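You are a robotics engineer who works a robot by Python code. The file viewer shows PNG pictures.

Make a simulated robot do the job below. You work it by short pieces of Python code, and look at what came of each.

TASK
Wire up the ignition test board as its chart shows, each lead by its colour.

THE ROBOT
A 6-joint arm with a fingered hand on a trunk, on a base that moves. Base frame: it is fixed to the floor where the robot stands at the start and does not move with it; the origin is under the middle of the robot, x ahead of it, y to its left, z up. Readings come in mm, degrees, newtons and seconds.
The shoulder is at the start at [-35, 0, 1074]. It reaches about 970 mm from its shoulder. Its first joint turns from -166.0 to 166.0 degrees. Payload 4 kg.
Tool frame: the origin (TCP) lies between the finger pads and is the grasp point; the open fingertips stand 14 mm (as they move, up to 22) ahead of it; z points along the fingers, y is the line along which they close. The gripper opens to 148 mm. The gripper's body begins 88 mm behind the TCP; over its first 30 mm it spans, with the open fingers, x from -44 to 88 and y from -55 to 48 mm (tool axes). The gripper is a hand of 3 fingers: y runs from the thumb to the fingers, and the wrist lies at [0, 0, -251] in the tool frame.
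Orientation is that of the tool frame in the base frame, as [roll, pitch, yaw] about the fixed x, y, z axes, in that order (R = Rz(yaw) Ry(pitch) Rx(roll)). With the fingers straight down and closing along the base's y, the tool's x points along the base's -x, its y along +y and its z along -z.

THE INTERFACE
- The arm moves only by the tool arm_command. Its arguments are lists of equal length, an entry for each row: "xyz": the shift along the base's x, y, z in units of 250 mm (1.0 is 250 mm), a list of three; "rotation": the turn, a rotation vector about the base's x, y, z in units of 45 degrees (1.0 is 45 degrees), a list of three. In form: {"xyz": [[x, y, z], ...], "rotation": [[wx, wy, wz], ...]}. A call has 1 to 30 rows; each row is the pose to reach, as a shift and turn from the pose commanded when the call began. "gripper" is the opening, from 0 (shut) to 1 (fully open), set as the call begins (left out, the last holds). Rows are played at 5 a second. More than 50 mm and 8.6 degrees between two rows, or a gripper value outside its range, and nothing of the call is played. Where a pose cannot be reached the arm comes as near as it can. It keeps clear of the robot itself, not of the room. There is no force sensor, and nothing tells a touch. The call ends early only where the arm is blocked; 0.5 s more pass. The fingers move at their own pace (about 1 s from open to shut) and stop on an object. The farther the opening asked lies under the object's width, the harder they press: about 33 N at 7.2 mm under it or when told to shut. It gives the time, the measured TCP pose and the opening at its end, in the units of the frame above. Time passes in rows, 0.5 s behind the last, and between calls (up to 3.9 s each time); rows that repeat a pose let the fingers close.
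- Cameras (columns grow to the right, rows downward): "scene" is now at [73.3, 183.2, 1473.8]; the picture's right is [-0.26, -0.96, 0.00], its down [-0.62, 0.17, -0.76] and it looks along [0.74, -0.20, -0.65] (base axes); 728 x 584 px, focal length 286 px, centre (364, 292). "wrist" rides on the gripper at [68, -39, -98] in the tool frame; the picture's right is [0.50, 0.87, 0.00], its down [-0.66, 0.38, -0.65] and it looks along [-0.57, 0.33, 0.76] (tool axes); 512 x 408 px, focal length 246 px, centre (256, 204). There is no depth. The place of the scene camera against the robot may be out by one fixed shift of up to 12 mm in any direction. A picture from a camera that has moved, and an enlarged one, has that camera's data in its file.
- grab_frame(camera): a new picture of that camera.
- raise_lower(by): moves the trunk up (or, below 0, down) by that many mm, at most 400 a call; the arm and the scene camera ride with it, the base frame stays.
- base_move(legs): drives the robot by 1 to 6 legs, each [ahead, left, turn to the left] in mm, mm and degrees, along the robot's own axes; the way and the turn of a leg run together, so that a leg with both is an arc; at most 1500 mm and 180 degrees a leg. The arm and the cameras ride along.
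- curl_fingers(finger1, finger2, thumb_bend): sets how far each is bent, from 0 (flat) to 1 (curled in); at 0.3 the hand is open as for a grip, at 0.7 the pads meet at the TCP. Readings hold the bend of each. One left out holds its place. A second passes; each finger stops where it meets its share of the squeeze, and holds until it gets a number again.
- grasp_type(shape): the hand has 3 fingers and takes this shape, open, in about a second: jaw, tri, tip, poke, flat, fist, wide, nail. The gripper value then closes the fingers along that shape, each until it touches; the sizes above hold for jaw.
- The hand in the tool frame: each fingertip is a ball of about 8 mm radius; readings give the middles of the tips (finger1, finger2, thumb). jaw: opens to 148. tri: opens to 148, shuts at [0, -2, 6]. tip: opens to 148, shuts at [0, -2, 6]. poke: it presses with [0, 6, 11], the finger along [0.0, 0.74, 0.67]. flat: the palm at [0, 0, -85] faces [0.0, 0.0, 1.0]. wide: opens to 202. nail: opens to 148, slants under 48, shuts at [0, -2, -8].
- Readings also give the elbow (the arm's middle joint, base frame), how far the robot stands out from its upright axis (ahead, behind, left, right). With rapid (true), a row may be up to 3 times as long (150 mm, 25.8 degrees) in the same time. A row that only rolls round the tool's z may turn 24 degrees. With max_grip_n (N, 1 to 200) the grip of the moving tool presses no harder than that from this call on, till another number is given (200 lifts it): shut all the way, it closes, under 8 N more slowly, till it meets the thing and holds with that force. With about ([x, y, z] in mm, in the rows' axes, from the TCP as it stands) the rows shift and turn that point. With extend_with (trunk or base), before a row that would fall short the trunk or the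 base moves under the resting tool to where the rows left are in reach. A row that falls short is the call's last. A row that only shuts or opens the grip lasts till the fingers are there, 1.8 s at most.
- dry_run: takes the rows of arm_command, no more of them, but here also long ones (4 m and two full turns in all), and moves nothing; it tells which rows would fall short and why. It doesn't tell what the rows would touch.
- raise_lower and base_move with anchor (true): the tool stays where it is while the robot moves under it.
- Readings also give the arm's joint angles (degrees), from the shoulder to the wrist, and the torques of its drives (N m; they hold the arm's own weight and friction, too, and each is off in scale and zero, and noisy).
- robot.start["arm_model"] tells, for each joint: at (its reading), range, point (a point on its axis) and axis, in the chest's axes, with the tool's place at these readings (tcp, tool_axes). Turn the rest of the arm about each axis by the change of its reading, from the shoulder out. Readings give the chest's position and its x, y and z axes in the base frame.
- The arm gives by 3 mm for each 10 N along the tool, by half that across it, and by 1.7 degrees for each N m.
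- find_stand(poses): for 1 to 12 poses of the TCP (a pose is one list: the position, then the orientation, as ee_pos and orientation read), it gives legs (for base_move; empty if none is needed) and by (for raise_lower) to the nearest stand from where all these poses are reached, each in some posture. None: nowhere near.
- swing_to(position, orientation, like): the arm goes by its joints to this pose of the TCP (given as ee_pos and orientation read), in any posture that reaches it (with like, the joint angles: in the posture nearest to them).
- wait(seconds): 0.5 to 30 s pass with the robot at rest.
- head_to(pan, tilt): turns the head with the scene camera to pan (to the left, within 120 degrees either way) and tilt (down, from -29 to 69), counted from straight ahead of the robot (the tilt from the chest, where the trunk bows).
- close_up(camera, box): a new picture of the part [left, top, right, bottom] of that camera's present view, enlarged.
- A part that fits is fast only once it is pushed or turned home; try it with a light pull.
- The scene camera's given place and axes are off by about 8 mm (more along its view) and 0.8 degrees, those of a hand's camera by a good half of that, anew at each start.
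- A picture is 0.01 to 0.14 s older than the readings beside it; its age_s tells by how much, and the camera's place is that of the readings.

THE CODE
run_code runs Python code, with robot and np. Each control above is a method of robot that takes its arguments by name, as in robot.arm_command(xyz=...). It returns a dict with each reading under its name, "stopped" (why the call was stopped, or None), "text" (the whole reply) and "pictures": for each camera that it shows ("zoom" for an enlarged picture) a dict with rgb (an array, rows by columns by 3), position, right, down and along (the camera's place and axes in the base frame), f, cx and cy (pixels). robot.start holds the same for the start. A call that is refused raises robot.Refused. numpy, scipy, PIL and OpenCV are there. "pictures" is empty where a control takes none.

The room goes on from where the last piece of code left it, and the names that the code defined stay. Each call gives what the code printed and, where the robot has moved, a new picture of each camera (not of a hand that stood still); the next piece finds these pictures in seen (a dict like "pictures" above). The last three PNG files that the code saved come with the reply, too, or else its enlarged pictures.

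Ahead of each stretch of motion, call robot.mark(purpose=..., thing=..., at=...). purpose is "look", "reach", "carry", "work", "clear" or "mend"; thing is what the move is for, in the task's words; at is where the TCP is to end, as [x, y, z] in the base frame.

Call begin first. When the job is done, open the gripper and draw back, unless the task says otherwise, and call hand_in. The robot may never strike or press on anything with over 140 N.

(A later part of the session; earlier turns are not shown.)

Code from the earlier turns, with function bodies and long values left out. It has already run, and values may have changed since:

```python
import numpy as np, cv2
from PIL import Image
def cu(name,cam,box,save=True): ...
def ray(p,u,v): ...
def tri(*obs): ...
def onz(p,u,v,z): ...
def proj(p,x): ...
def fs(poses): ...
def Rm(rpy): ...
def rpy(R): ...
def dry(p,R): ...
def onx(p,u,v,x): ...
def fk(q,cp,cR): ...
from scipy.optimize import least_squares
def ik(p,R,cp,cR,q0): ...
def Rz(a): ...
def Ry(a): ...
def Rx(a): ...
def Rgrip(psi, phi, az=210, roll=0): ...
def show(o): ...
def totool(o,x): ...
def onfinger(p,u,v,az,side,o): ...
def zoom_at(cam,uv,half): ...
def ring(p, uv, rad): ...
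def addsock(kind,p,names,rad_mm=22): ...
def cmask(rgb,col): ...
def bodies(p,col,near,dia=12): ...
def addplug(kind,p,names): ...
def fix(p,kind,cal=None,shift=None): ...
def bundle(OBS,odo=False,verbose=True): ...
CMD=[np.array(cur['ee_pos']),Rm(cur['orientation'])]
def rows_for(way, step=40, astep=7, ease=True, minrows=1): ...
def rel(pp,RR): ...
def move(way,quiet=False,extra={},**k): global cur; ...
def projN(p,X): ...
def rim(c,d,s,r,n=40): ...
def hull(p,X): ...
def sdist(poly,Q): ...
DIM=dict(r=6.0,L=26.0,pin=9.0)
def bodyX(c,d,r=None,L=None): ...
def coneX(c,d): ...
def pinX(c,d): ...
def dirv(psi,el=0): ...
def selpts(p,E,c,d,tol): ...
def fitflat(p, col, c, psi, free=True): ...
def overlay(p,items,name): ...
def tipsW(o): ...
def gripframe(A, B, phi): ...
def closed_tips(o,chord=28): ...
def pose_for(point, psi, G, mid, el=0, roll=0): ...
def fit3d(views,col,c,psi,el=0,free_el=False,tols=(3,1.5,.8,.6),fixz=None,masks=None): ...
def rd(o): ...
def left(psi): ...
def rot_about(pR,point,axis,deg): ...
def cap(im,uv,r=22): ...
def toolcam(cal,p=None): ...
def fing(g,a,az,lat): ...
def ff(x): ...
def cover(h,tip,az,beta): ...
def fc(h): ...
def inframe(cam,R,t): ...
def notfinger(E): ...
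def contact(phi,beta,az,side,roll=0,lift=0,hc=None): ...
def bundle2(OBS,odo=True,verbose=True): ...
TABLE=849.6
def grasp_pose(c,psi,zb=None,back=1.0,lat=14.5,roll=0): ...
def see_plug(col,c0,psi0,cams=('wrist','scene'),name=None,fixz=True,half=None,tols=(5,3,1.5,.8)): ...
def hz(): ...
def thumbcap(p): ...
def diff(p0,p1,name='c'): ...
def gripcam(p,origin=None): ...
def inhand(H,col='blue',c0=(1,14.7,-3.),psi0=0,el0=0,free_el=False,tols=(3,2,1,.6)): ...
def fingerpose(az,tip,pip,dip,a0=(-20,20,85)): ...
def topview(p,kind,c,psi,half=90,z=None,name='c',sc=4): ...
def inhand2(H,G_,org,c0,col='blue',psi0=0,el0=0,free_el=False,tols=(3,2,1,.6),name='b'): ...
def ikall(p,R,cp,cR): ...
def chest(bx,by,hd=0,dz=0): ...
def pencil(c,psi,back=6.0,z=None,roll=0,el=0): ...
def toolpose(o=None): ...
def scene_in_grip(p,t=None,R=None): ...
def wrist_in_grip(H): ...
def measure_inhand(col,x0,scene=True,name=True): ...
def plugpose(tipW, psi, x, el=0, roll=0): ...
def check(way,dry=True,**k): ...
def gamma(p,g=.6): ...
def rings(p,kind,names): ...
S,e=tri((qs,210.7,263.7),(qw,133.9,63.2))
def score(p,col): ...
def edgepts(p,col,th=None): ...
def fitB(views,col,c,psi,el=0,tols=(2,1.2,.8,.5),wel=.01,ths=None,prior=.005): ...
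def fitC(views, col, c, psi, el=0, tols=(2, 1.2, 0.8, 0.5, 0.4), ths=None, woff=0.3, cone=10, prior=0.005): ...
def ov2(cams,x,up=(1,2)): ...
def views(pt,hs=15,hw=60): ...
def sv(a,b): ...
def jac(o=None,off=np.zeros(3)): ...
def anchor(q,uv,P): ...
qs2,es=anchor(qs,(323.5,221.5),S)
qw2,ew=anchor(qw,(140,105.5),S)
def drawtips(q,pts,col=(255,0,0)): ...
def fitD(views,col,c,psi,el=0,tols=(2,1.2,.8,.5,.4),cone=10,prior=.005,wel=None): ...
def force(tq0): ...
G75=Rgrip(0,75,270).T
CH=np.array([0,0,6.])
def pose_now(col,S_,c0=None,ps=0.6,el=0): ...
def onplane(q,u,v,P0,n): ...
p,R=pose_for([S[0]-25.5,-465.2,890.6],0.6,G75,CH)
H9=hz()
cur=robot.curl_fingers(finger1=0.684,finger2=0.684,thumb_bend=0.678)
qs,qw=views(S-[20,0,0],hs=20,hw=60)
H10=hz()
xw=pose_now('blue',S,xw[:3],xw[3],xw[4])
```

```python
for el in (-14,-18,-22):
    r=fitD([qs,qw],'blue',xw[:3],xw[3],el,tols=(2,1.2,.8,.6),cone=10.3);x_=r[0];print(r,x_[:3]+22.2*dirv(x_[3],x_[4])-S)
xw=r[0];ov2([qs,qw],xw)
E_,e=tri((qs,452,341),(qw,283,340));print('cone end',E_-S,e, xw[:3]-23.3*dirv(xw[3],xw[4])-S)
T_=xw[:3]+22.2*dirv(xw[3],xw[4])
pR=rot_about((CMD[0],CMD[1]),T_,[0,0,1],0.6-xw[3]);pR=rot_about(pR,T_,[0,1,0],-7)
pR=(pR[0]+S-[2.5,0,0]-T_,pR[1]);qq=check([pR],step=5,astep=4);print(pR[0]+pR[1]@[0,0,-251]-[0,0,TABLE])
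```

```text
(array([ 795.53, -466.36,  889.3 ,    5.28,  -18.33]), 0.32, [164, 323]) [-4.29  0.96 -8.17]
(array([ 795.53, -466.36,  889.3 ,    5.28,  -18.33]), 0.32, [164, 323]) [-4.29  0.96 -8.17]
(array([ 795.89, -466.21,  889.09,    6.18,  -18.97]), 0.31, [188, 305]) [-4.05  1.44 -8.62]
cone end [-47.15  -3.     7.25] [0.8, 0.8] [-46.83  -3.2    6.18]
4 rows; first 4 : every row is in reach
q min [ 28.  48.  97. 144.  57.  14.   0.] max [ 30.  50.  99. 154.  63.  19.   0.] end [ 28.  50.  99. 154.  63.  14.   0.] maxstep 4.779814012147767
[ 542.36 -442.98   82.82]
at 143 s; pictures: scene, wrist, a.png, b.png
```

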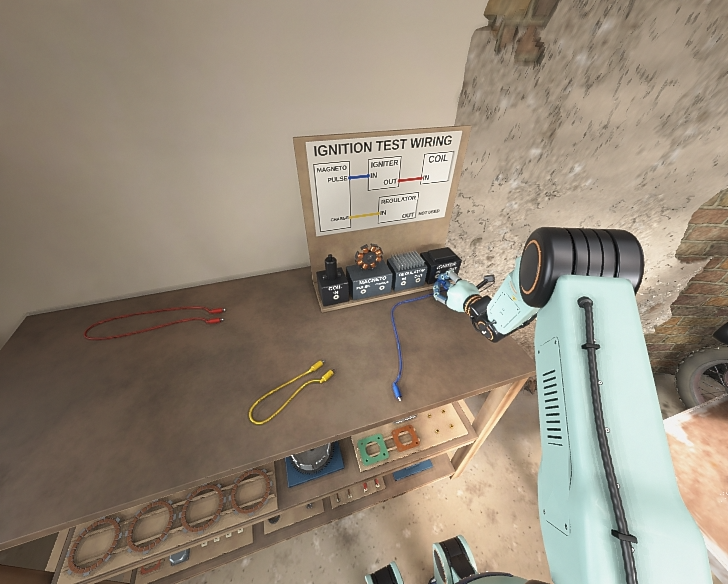

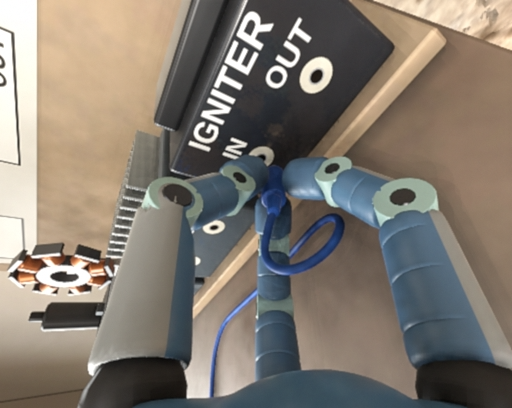

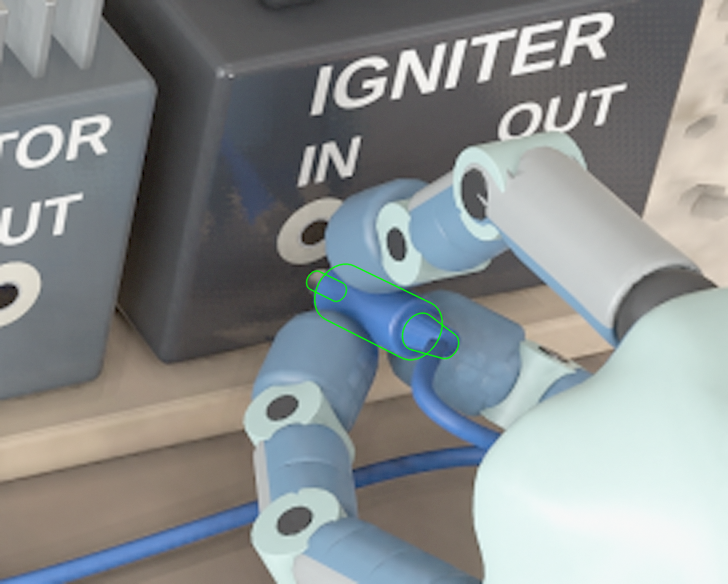

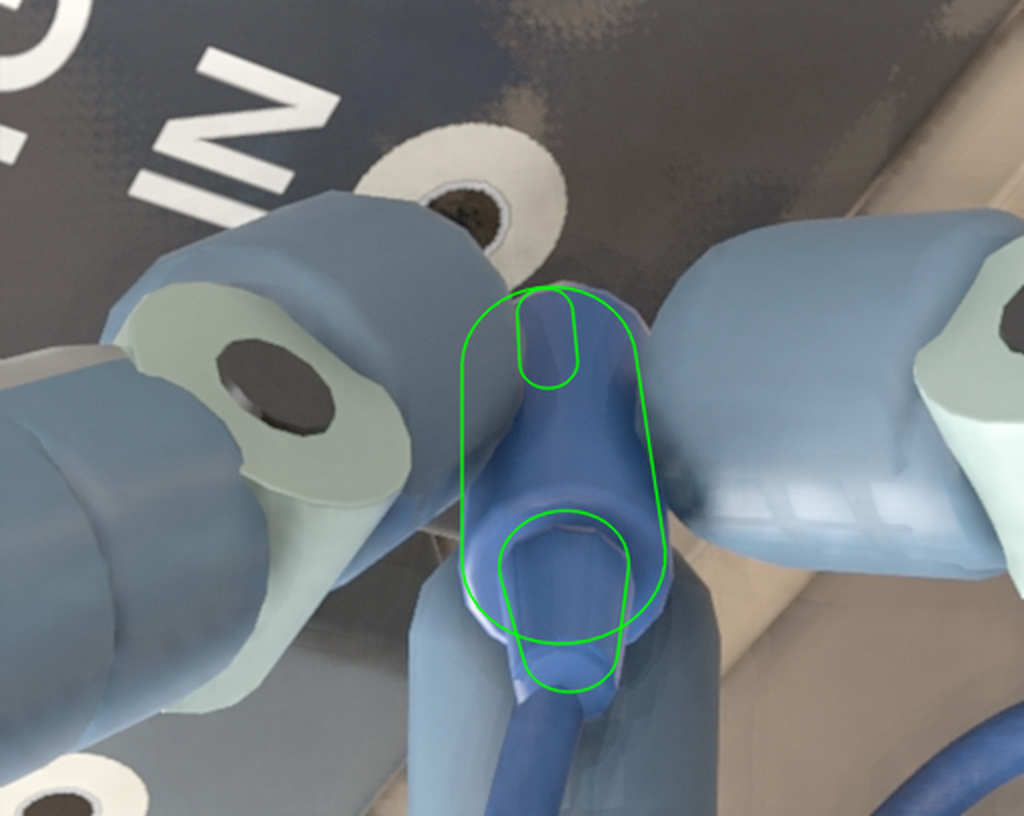

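```python
def shapeX(c,d,r,L,r1,r2,cl):
    b=np.vstack([rim(c,d,L/2,r-.6),rim(c,d,L/2-.6,r),rim(c,d,-L/2+.6,r),rim(c,d,-L/2,r-.6)])
    return b,np.vstack([rim(c,d,-L/2,r1),rim(c,d,-L/2-cl,r2)])
vs=[qs2,qw2];Es=[edgepts(q,'blue') for q in vs]
x=np.r_[801.3,-467.3,884,5.6,18.5,6,26,3.9,2.6,10]
def dst(i,E,x):
    q=vs[i];b,c=shapeX(x[:3],dirv(x[3],x[4]),*x[5:]);sc=q['f']/((x[:3]-q['position'])@q['along'])
    return np.minimum(sdist(hull(q,b),E),sdist(hull(q,c),E))/sc
for tol in (1.5,1,.6,.4):
    Q=[E[np.abs(dst(i,E,x))<tol] for i,E in enumerate(Es)]
    s=least_squares(lambda x:np.concatenate([dst(i,E,x) for i,E in enumerate(Q)]),x,loss='soft_l1',f_scale=.15);x=s.x
print(x,np.sqrt(np.mean(s.fun**2)),[len(q) for q in Q],[np.mean(dst(i,E,x)).round(2) for i,E in enumerate(Q)])
for q,n in zip(vs,'ab'):
    im=gamma(q)
    for X in shapeX(x[:3],dirv(x[3],x[4]),*x[5:])+(pinX(x[:3],dirv(x[3],x[4])),): cv2.polylines(im,[((hull(q,X)-.5)*16).round().astype(np.int32)],True,(0,255,0),1,cv2.LINE_AA,4)
    Image.fromarray(im).resize((1024,816),Image.LANCZOS).save(n+'.png')
```

```text
[ 800.86 -467.3   883.5     5.86   18.47    6.11   26.06    3.59    2.64
   10.19] 0.1393728293417775 [375, 684] [np.float64(-0.01), np.float64(-0.0)]
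at 143 s; pictures: a.png, b.png
```

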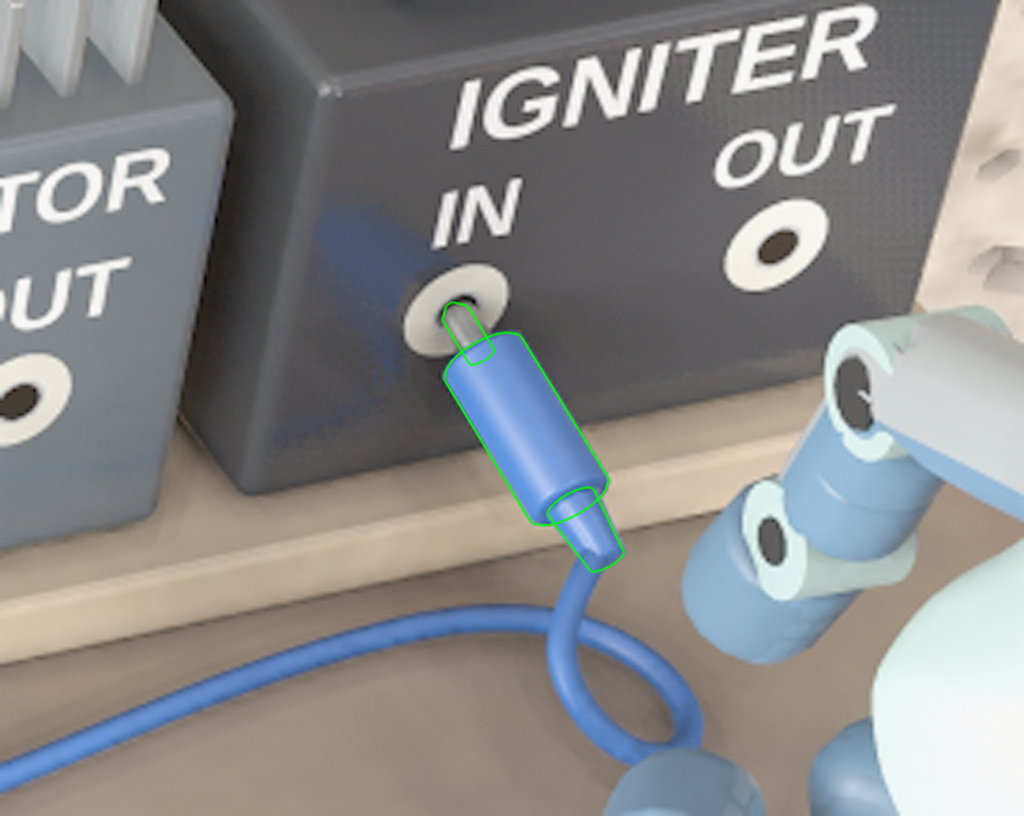

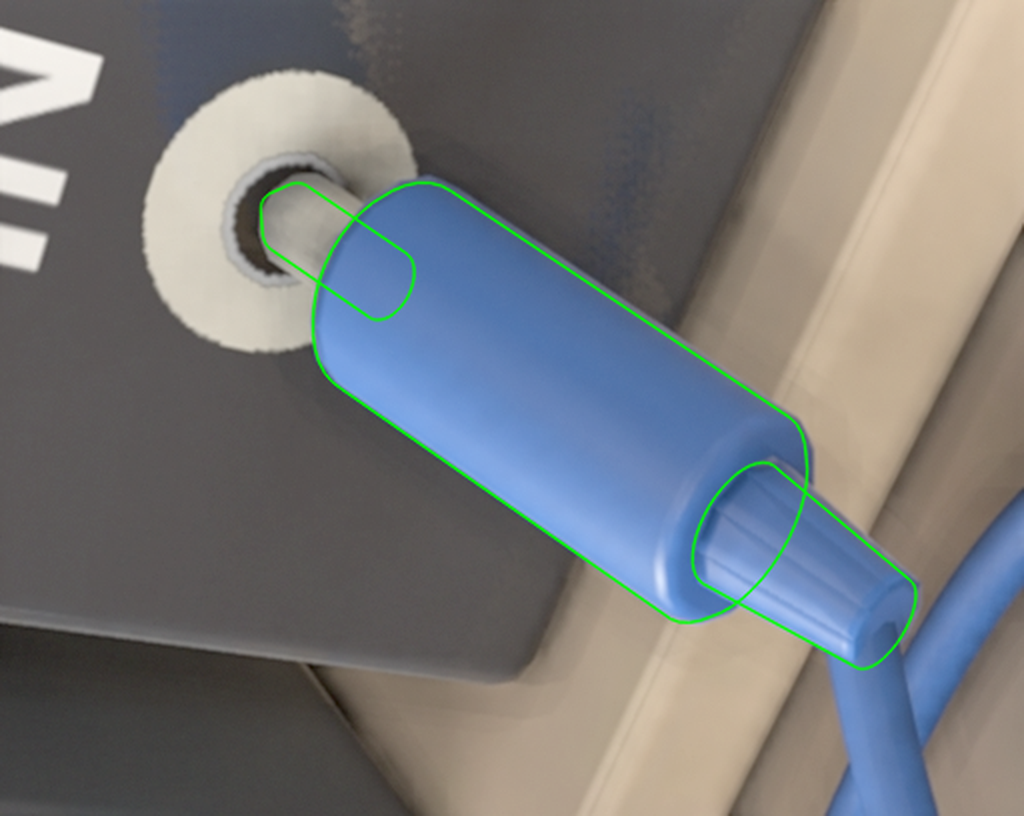

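```python
DIM['r']=6.1
qs3,es=anchor(qs,(315,231),S);qw3,ew=anchor(qw,(229.5,111),S);print(es,ew)
def fitM(obs,x):
    # obs: (cam, s along axis, u, v)
    f=lambda x:np.concatenate([(proj(q,x[:3]+s_*dirv(x[3],x[4]))-[u,v])*((x[:3]-q['position'])@q['along'])/q['f'] for q,s_,u,v in obs])
    s=least_squares(f,x);return s.x,s.fun.round(1)
r=fitM([(qs3,20,317,279),(qs3,-23.2,449,342),(qs3,-13,416,329),(qw3,12.5,283,181),(qw3,-12.5,283,286),(qw3,-23.2,283,339)],xw);print(r)
xm=r[0];r=fitD([qs3,qw3],'blue',xm[:3],xm[3],xm[4],tols=(.8,.6,.5),cone=10.2);print(r);xw=r[0]
for x_ in (xm,xw): print(x_[:3]+22.2*dirv(x_[3],x_[4])-S)
ov2([qs3,qw3],xw)
```

```text
[-0.06  0.03 -0.09] [0.34 0.43 0.93]
(array([ 795.93, -465.91,  889.64,    4.47,  -20.07]), array([ 0.3,  0.2, -0.2,  0.4,  0.1, -0.1, -0.3,  0.3, -0.1, -0.3,  0. ,
       -0.2]))
(array([ 795.54, -465.79,  889.54,    4.39,  -20.34]), 0.23, [200, 322])
[-4.08  1.09 -8.46]
[-4.51  1.19 -8.66]
at 143 s; pictures: a.png, b.png
```

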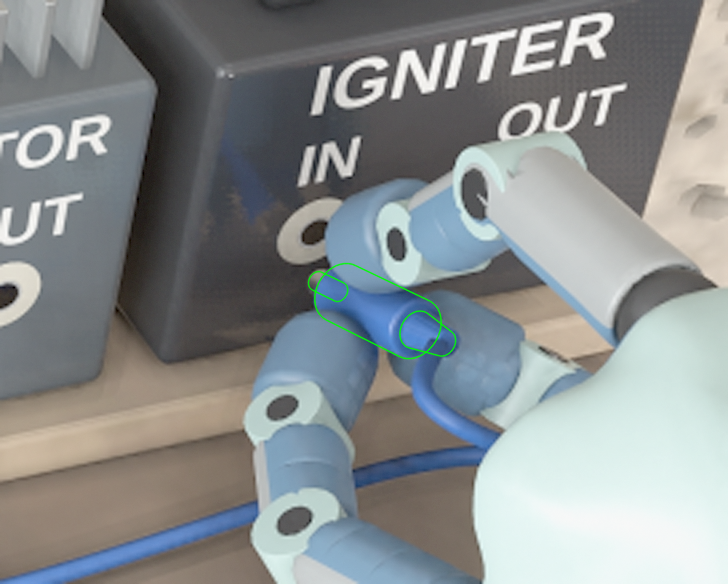

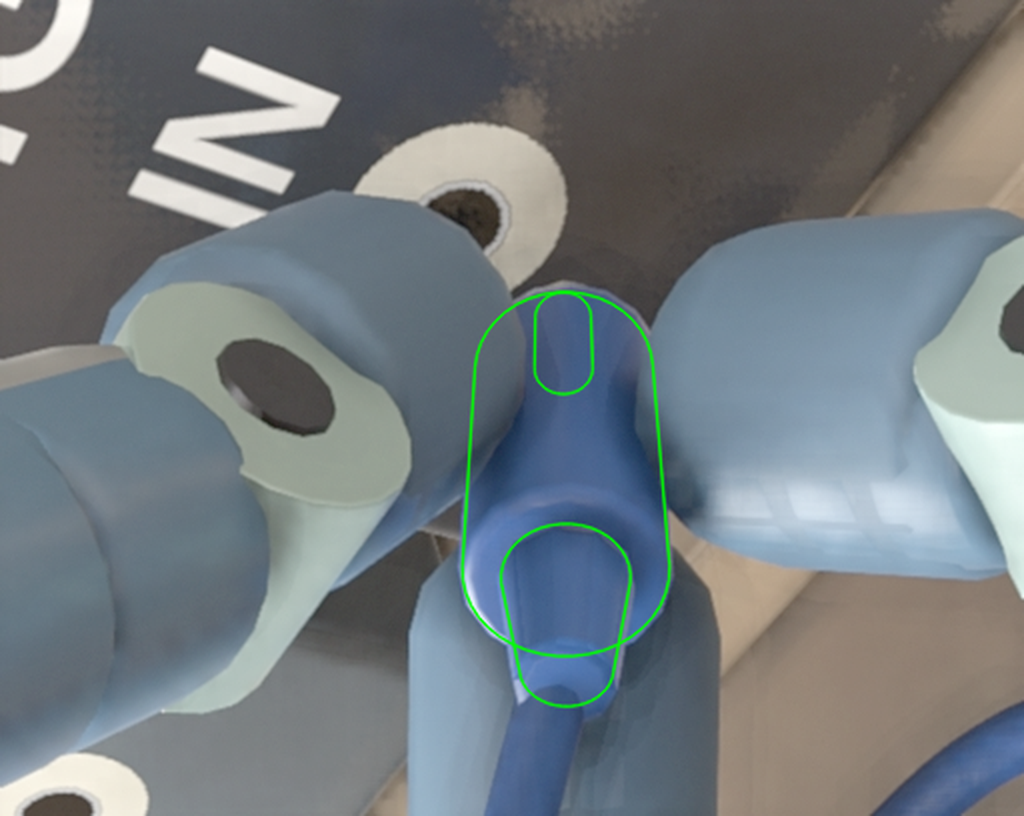

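```python
T_=S+[-4.3,1.1,-8.5]
pR=rot_about((CMD[0],CMD[1]),T_,[0,0,1],-3);pR=rot_about(pR,T_,[0,1,0],-7)
pR=(pR[0]+S+[-2.5,0,0.6]-T_,pR[1])
robot.mark(purpose='carry',thing='blue plug to IGNITER IN',at=[float(v) for v in pR[0]])
o=move([pR],step=5,astep=3.5)
qs,qw=views(S-[20,0,0],hs=20,hw=60);sv(qs,qw);H11=hz();diff(H10,H11);tq0=np.array(cur['joint torques']);print(tq0)
xw=pose_now('blue',S,S+[-2.5,0,.6]-22.2*dirv(1.4,-13),1.4,-13);print(proj(qs,S),2*proj(qw,S))
```

```text
t 144.2 pos [790.1, -465.6, 897.0] err [-0.16 -0.65 -0.89] aerr [ 0.   -0.11 -0.02] 
 q [29.1, 50.5, 0.0, 97.9, 149.9, 63.6, 16.0] tips [[11.2, 7.4, 2.9], [-9.8, 6.2, 4.2], [0.1, -13.2, 5.6]] [0.69, 0.69, 0.68] base [130.3, -196.4, -0.2] chest [69.9, -198.9, 1079.1]
[  2.03 -28.59   0.33  -4.42   0.09   0.71   0.07]
(array([ 796.26, -465.91,  895.6 ,    0.49,  -14.12]), 0.26, [201, 349]) tip-S [-3.01 -0.35 -0.3 ] 
tips [[-29.32 -11.45  -1.27]
 [-26.99   9.47  -0.15]
 [-23.36  -0.69  18.82]]
[314.72 231.45] [455.73 240.12]
at 144 s; pictures: scene, wrist, a.png, b.png, c.png
```

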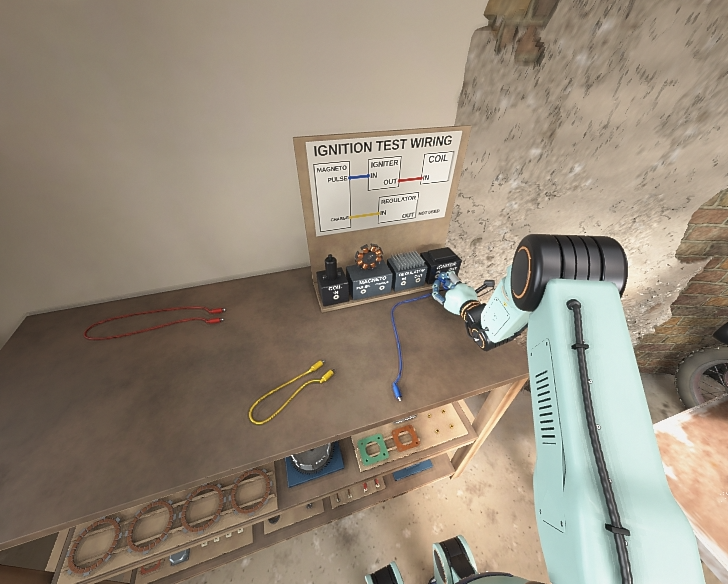

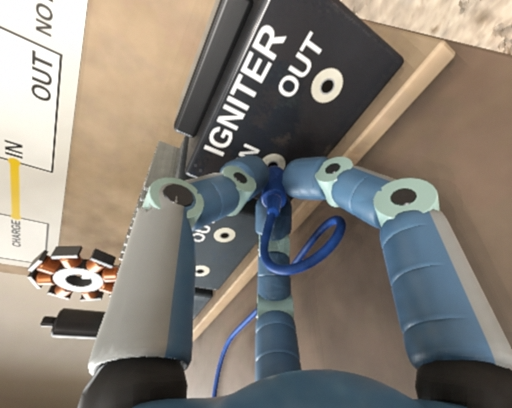

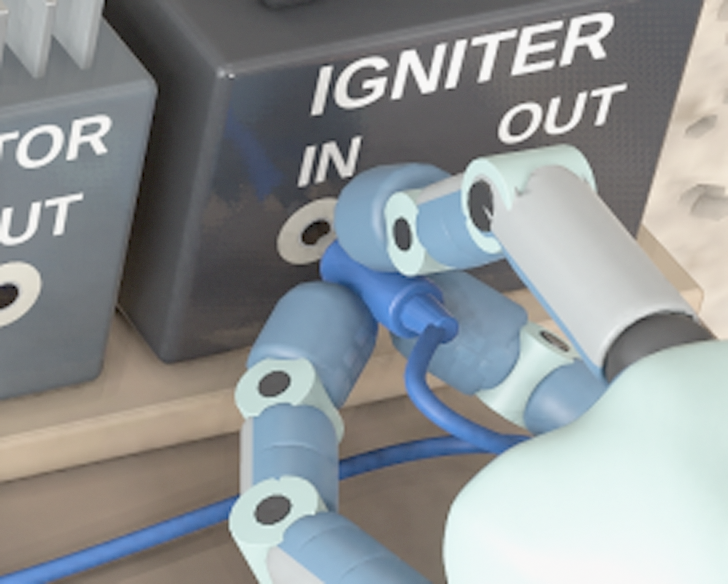

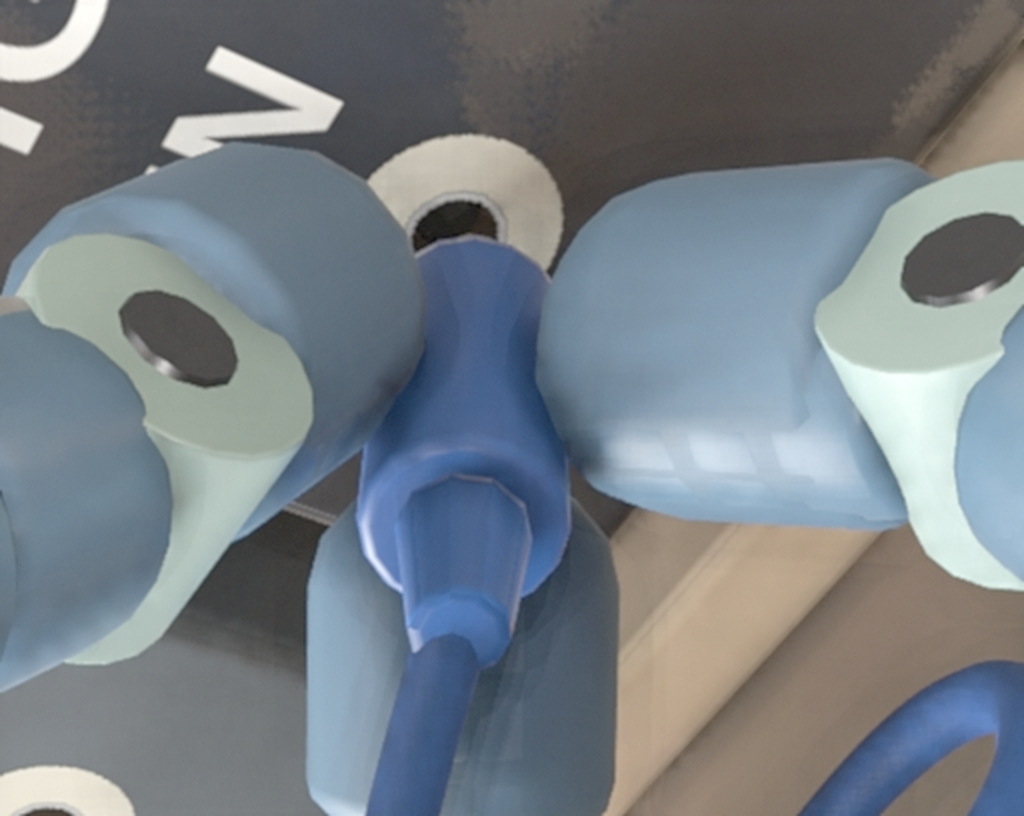

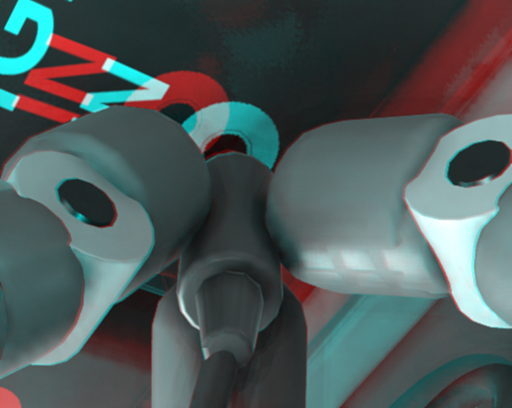

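```python
R=CMD[1];p1=CMD[0]+[5.5,0.3,0.2];p2=p1+[4.5,0.3,-3]
robot.mark(purpose='work',thing='push blue plug into IGNITER IN',at=[float(v) for v in p2])
o=move([(p1,R),(p2,R)],step=2.5)
print('F',force(tq0))
qs,qw=views(S-[20,0,0],hs=20,hw=60);sv(qs,qw);H12=hz();diff(H11,H12)
xw=pose_now('blue',S,S+[4,0,0]-22.2*dirv(.6,-9),.6,-9)
```

```text
t 145.5 pos [797.6, -464.1, 895.4] err [-2.66  0.25  0.31] aerr [ 0.   -0.11 -0.02] 
 q [28.6, 51.2, 0.0, 96.2, 150.2, 62.7, 16.3] tips [[11.2, 7.4, 2.9], [-8.3, 5.6, 3.3], [0.1, -13.2, 5.6]] [0.68, 0.7, 0.68] base [130.2, -196.4, -0.2] chest [69.4, -198.9, 1079.1]
F [ 4.6  0.1 -1.5]
(array([ 801.75, -465.96,  895.37,    0.81,   -7.02]), 0.33, [162, 294]) tip-S [ 2.97 -0.26  2.17] 
tips [[-21.82  -9.95  -2.87]
 [-20.36   9.5   -1.04]
 [-15.86   0.81  17.22]]
at 146 s; pictures: scene, wrist, a.png, b.png, c.png
```

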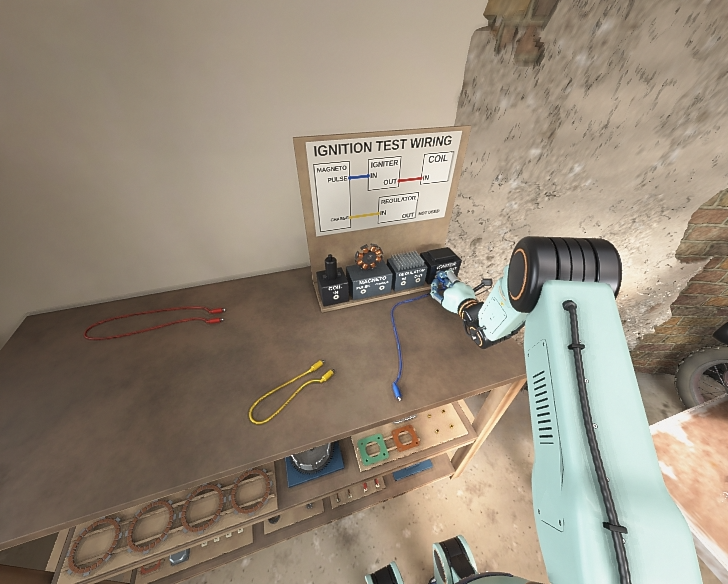

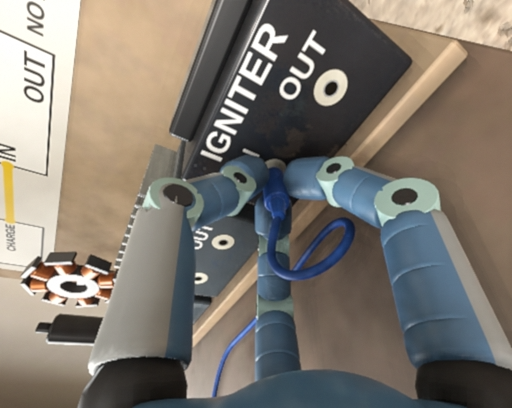

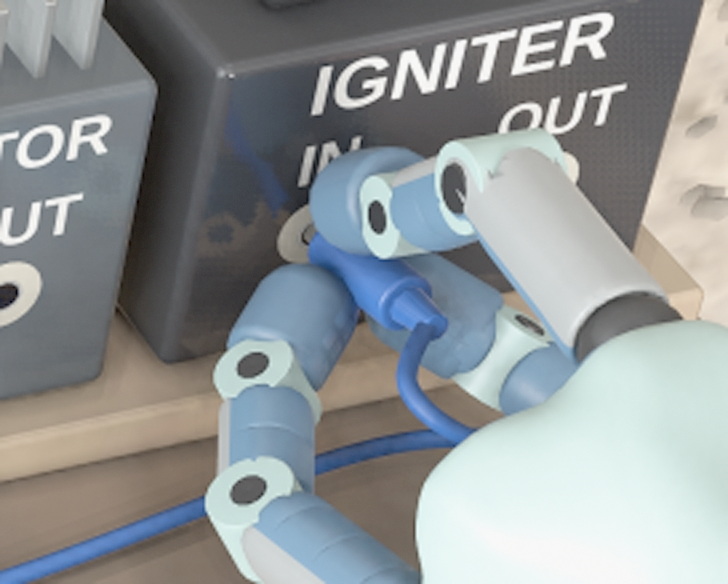

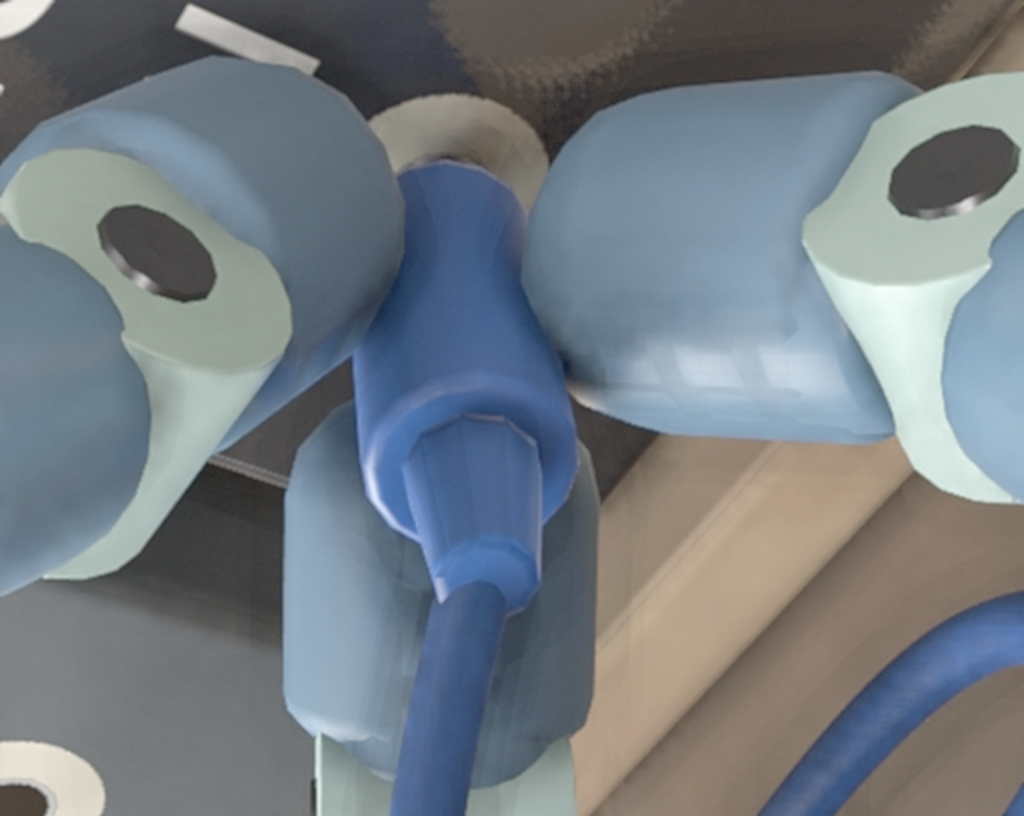

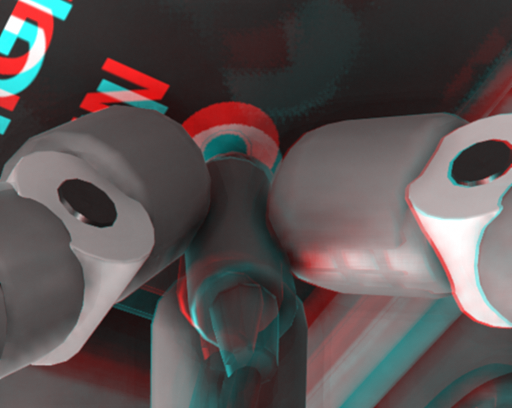

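```python
p=CMD[0]+[5,0.3,-2.5]
robot.mark(purpose='work',thing='push blue plug home in IGNITER IN',at=[float(v) for v in p])
o=move([(p,CMD[1])],step=2.5)
print('F',force(tq0))
qs,qw=views(S-[20,0,0],hs=20,hw=60);sv(qs,qw);H13=hz();diff(H12,H13)
xw=pose_now('blue',S,S+[5,0,0]-22.2*dirv(.6,-4),.6,-4)
```

```text
t 146.8 pos [802.2, -465.0, 890.6] err [-3.06 -0.95 -1.99] aerr [ 0.22  0.18 -0.12] 
 q [28.2, 52.0, 0.0, 95.0, 150.4, 62.1, 16.4] tips [[9.4, 3.5, 8.1], [-9.5, 4.7, 8.4], [0.5, -15.6, 5.9]] [0.68, 0.68, 0.65] base [130.3, -196.5, -0.2] chest [69.6, -199.2, 1079.0]
F [3.3 1.6 1.8]
(array([ 800.82, -464.1 ,  893.94,   -0.66,   -7.81]), 0.23, [259, 493]) tip-S [2.01 1.03 0.44] 
tips [[-11.5   -9.3   -4.59]
 [-10.55   9.59  -5.65]
 [-10.58  -0.6   14.71]]
at 147 s; pictures: scene, wrist, a.png, b.png, c.png
```

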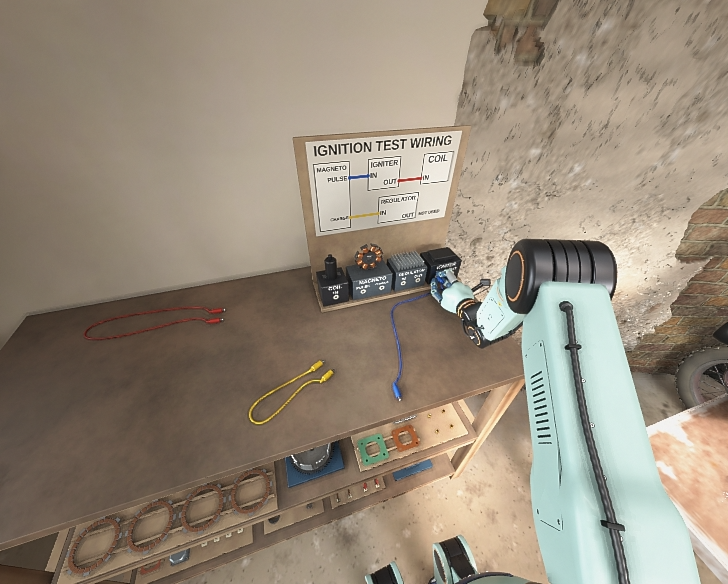

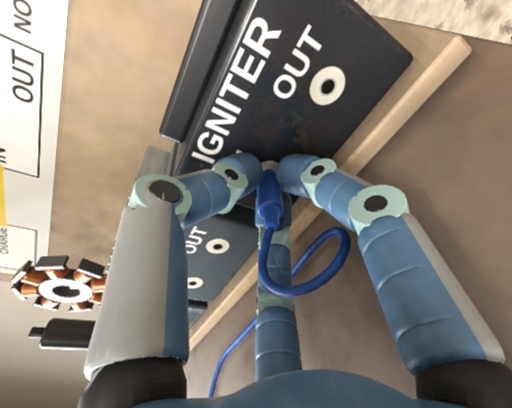

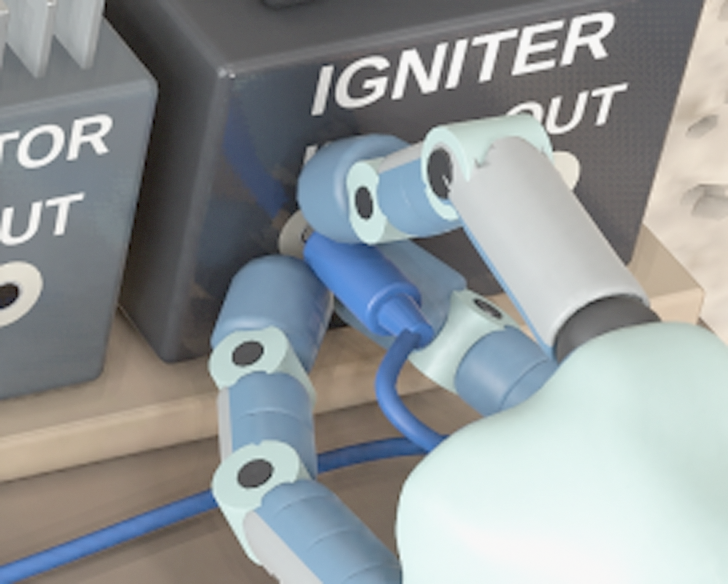

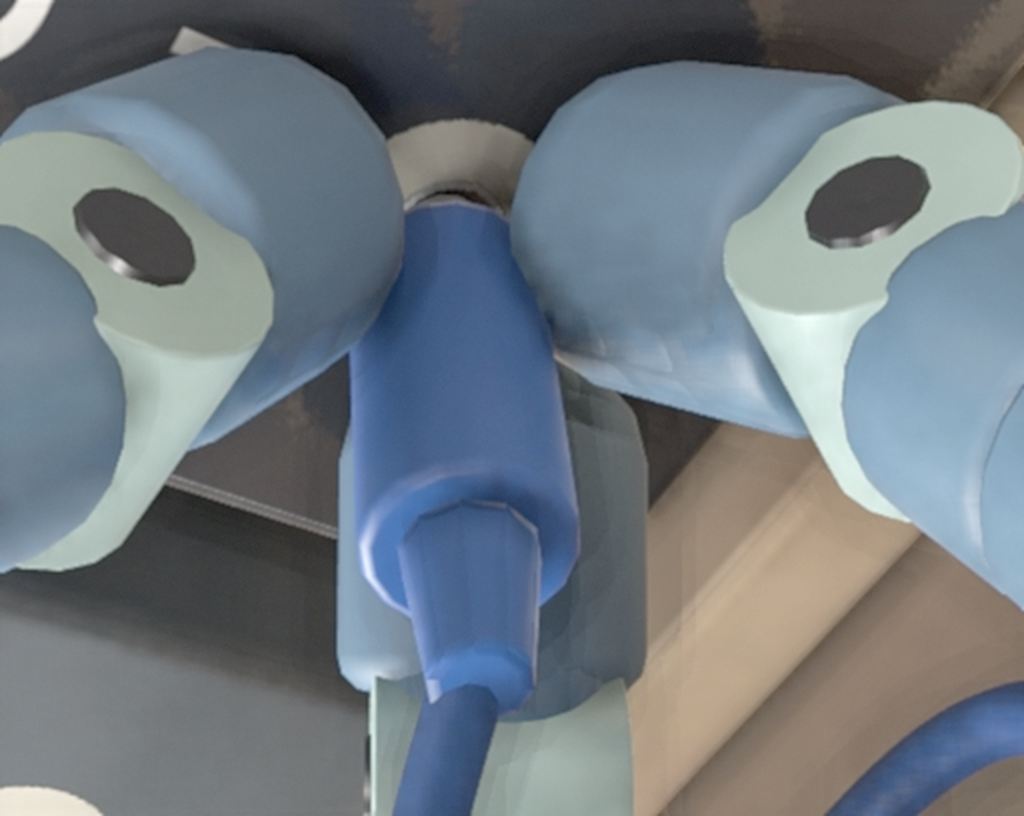

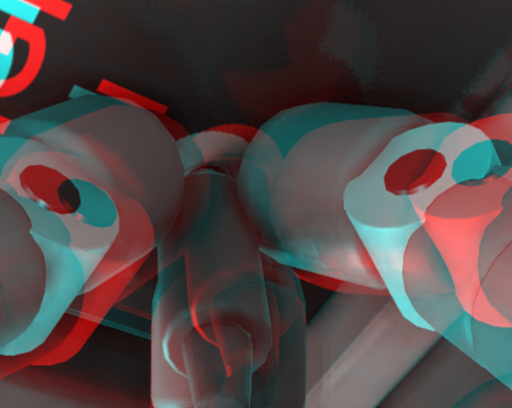

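```python
robot.mark(purpose='mend',thing='blue plug in IGNITER IN: bring the thumb behind its tail',at=[745.,-465.,882.])
cur=robot.curl_fingers(finger1=0.63,finger2=0.63,thumb_bend=0.635);rd(cur)
qs,qw=views(S-[20,0,0],hs=20,hw=60);sv(qs,qw)
xw=pose_now('blue',S,xw[:3],xw[3],xw[4]);print(force(tq0))
```

```text
148.1 [0.63, 0.65, 0.6] [[16.0, 8.1, 9.4], [-13.2, 7.9, 8.3], [-0.2, -27.0, 6.0]]
(array([ 802.05, -464.6 ,  890.13,   -3.78,  -18.7 ]), 0.29, [51, 114]) tip-S [ 2.23 -0.61 -7.47] 
tips [[-10.79 -14.79  -6.03]
 [-10.68  14.43  -5.53]
 [ -8.94   1.17  29.3 ]]
[ 7.8 -0.8 -3. ]
at 148 s; pictures: scene, wrist, a.png, b.png
```

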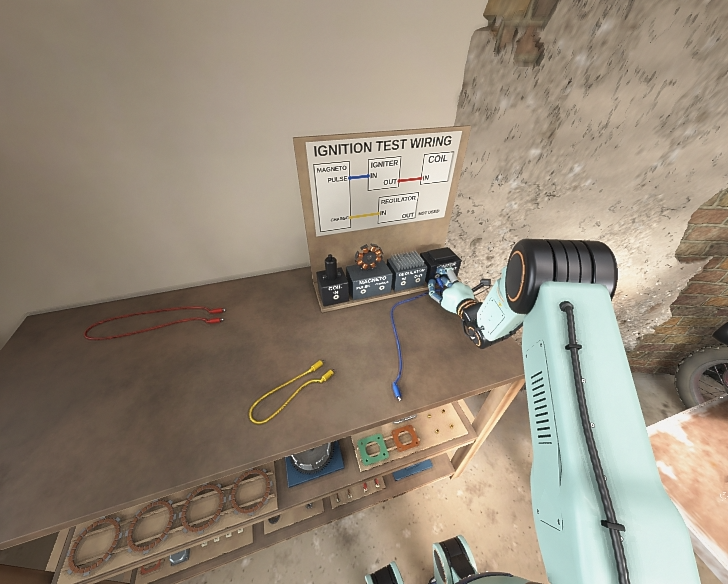

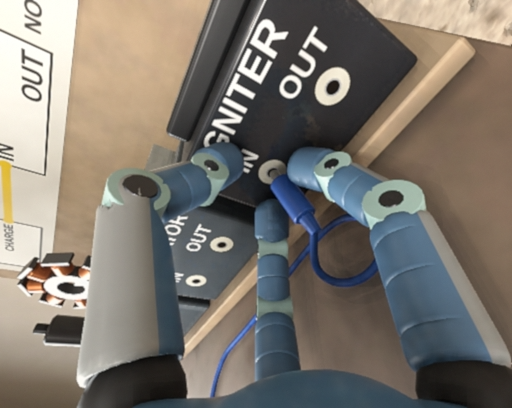

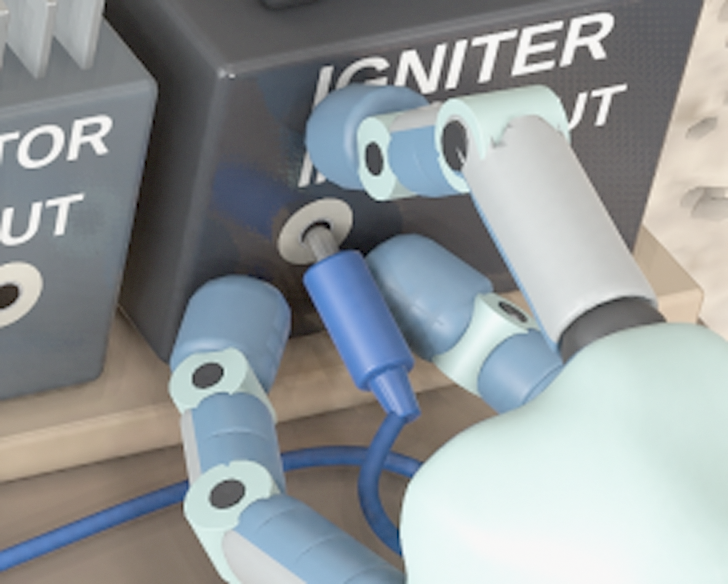

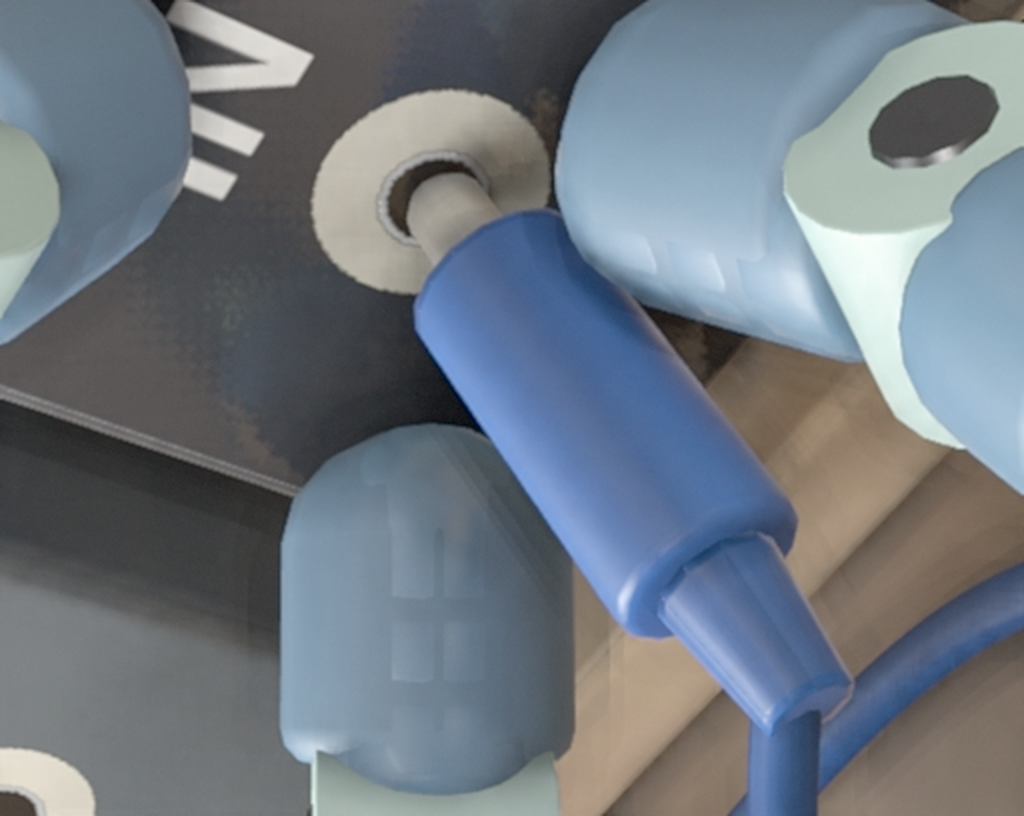

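```python
xw=pose_now('blue',S,S-21*dirv(3,20),3,20)
G70=Rgrip(0,70,270).T
p1=CMD[0]+[-14,0,2];p2,R2=pose_for([S[0]-64,-467,892],1.5,G70,CH)
robot.mark(purpose='mend',thing='blue plug in IGNITER IN: bring the fingertips behind its tail',at=[float(v) for v in p2])
o=move([(p1,CMD[1]),(p2,R2)],step=14,astep=5)
cur=robot.curl_fingers(finger1=0.70,finger2=0.70,thumb_bend=0.695);rd(cur)
qs,qw=views(S-[40,0,8],hs=20,hw=75);sv(qs,qw)
xw=pose_now('blue',S,xw[:3],xw[3],xw[4])
```

```text
(array([ 802.56, -465.48,  883.87,    2.2 ,   21.45]), 0.19, [282, 614]) tip-S [2.4  0.69 1.51] 
tips [[-10.79 -14.79  -6.03]
 [-10.68  14.43  -5.53]
 [ -8.94   1.17  29.3 ]]
t 149.7 pos [750.0, -468.1, 892.8] err [-1.17 -0.95 -1.25] aerr [0.1 0.1 0. ] 
 q [32.8, 43.6, 0.0, 103.3, 136.5, 53.5, 22.3] tips [[16.9, 10.4, 5.6], [-16.8, 10.7, 6.7], [0.1, -28.0, 7.0]] [0.63, 0.63, 0.6] base [130.3, -196.5, -0.2] chest [70.0, -199.3, 1079.3]
150.5 [0.69, 0.7, 0.69] [[8.5, 4.8, 5.4], [-7.3, 4.1, 5.8], [-1.2, -9.8, 6.3]]
(array([ 800.63, -465.04,  882.65,    1.03,   22.35]), 0.18, [397, 326]) tip-S [0.36 0.71 0.6 ] 
tips [[-66.76 -11.03  -3.75]
 [-66.56   4.79  -3.23]
 [-61.16  -1.18   9.65]]
at 151 s; pictures: scene, wrist, a.png, b.png
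```

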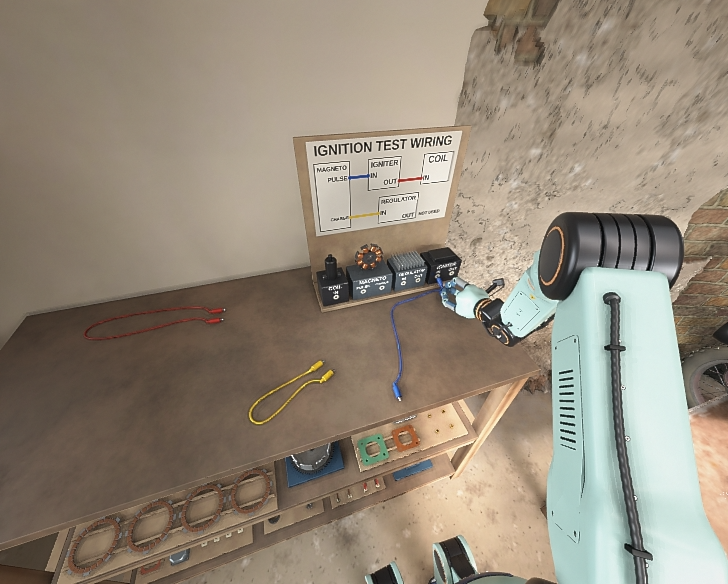

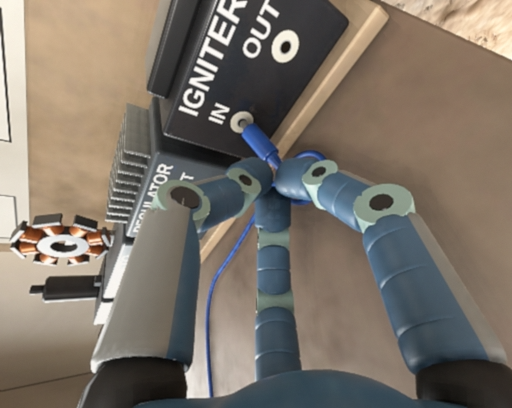

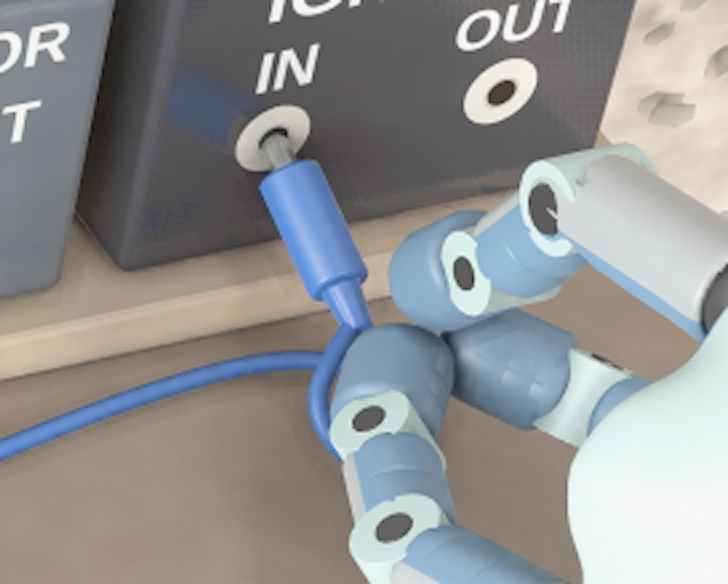

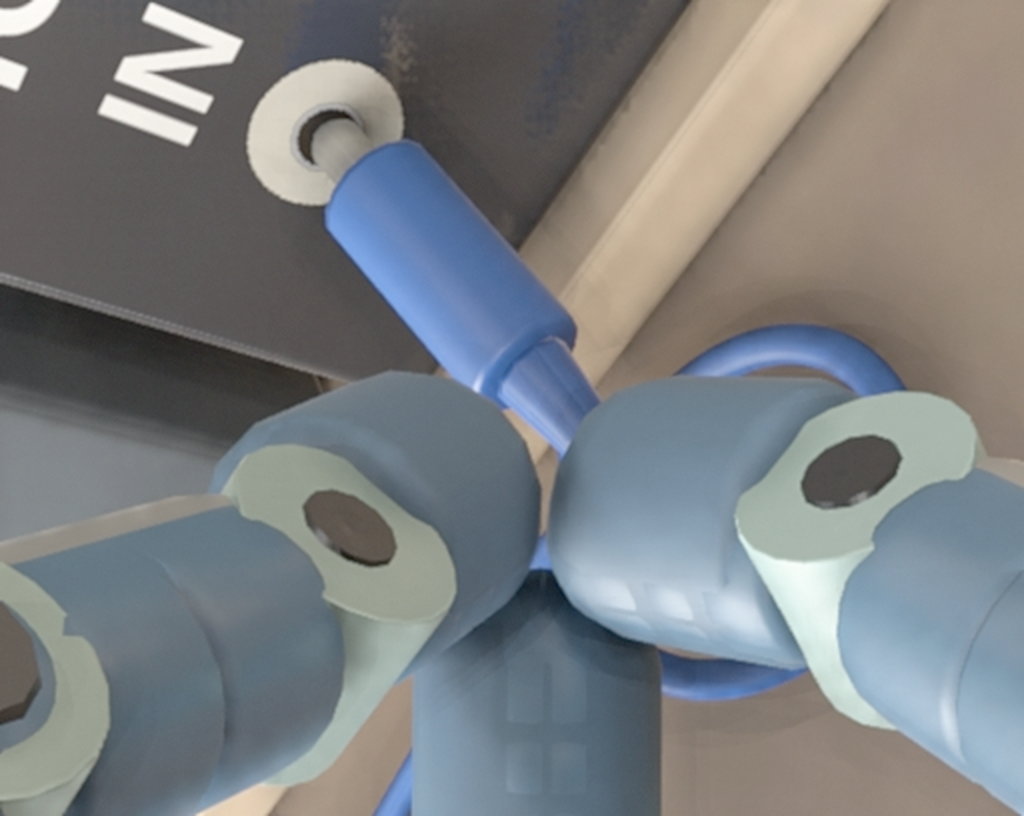

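```python
qs3,es=anchor(qs,(273,139),S);qw3,ew=anchor(qw,(162.5,66.5),S);print(es,ew)
r=fitD([qs3,qw3],'blue',xw[:3],xw[3],xw[4],tols=(2,1,.6,.5),cone=10.2);xw=r[0];dd=dirv(xw[3],xw[4]);print(r,xw[:3]+22.2*dd-S)
tail=xw[:3]-23.2*dd;print('tail',tail-S)
R=CMD[1];off=np.array([-0.8,-0.9,-0.6])+0.5*ew
ch=tail-5.3*R[:,2]-off*0.7
p2=ch-R@CH;p1=p2+[-8,0,2]
robot.mark(purpose='reach',thing='tail of the blue plug in IGNITER IN',at=[float(v) for v in p2])
o=move([(p1,R),(p2,R)],step=7)
qs,qw=views(S-[30,0,8],hs=20,hw=70);sv(qs,qw)
xw=pose_now('blue',S,xw[:3],xw[3],xw[4]);tq0=np.array(cur['joint torques']);print(tq0)
```

```text
[ 0.06 -0.02  0.09] [ 0.   -0.47 -0.39]
(array([ 801.11, -465.4 ,  882.25,    1.04,   22.26]), 0.19, [397, 315]) [0.85 0.35 0.17]
tail [-41.16  -0.41 -17.03]
t 151.9 pos [767.4, -466.3, 877.3] err [-2.19 -1.02 -0.58] aerr [0.09 0.2  0.  ] 
 q [31.4, 46.6, 0.0, 99.5, 137.6, 52.3, 22.3] tips [[8.5, 4.8, 5.4], [-7.2, 5.8, 5.6], [-1.2, -9.8, 6.3]] [0.69, 0.69, 0.69] base [130.3, -196.4, -0.2] chest [69.9, -199.2, 1079.3]
(array([ 804.07, -465.93,  879.13,    1.34,   30.31]), 0.22, [293, 298]) tip-S [ 2.43 -0.1  -0.15] 
tips [[-49.77  -9.31 -19.57]
 [-50.34   6.38 -20.55]
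 [-44.14   0.51  -6.16]]
[  1.74 -30.19   0.63  -5.36   0.44   0.94  -0.01]
at 152 s; pictures: scene, wrist, a.png, b.png
```

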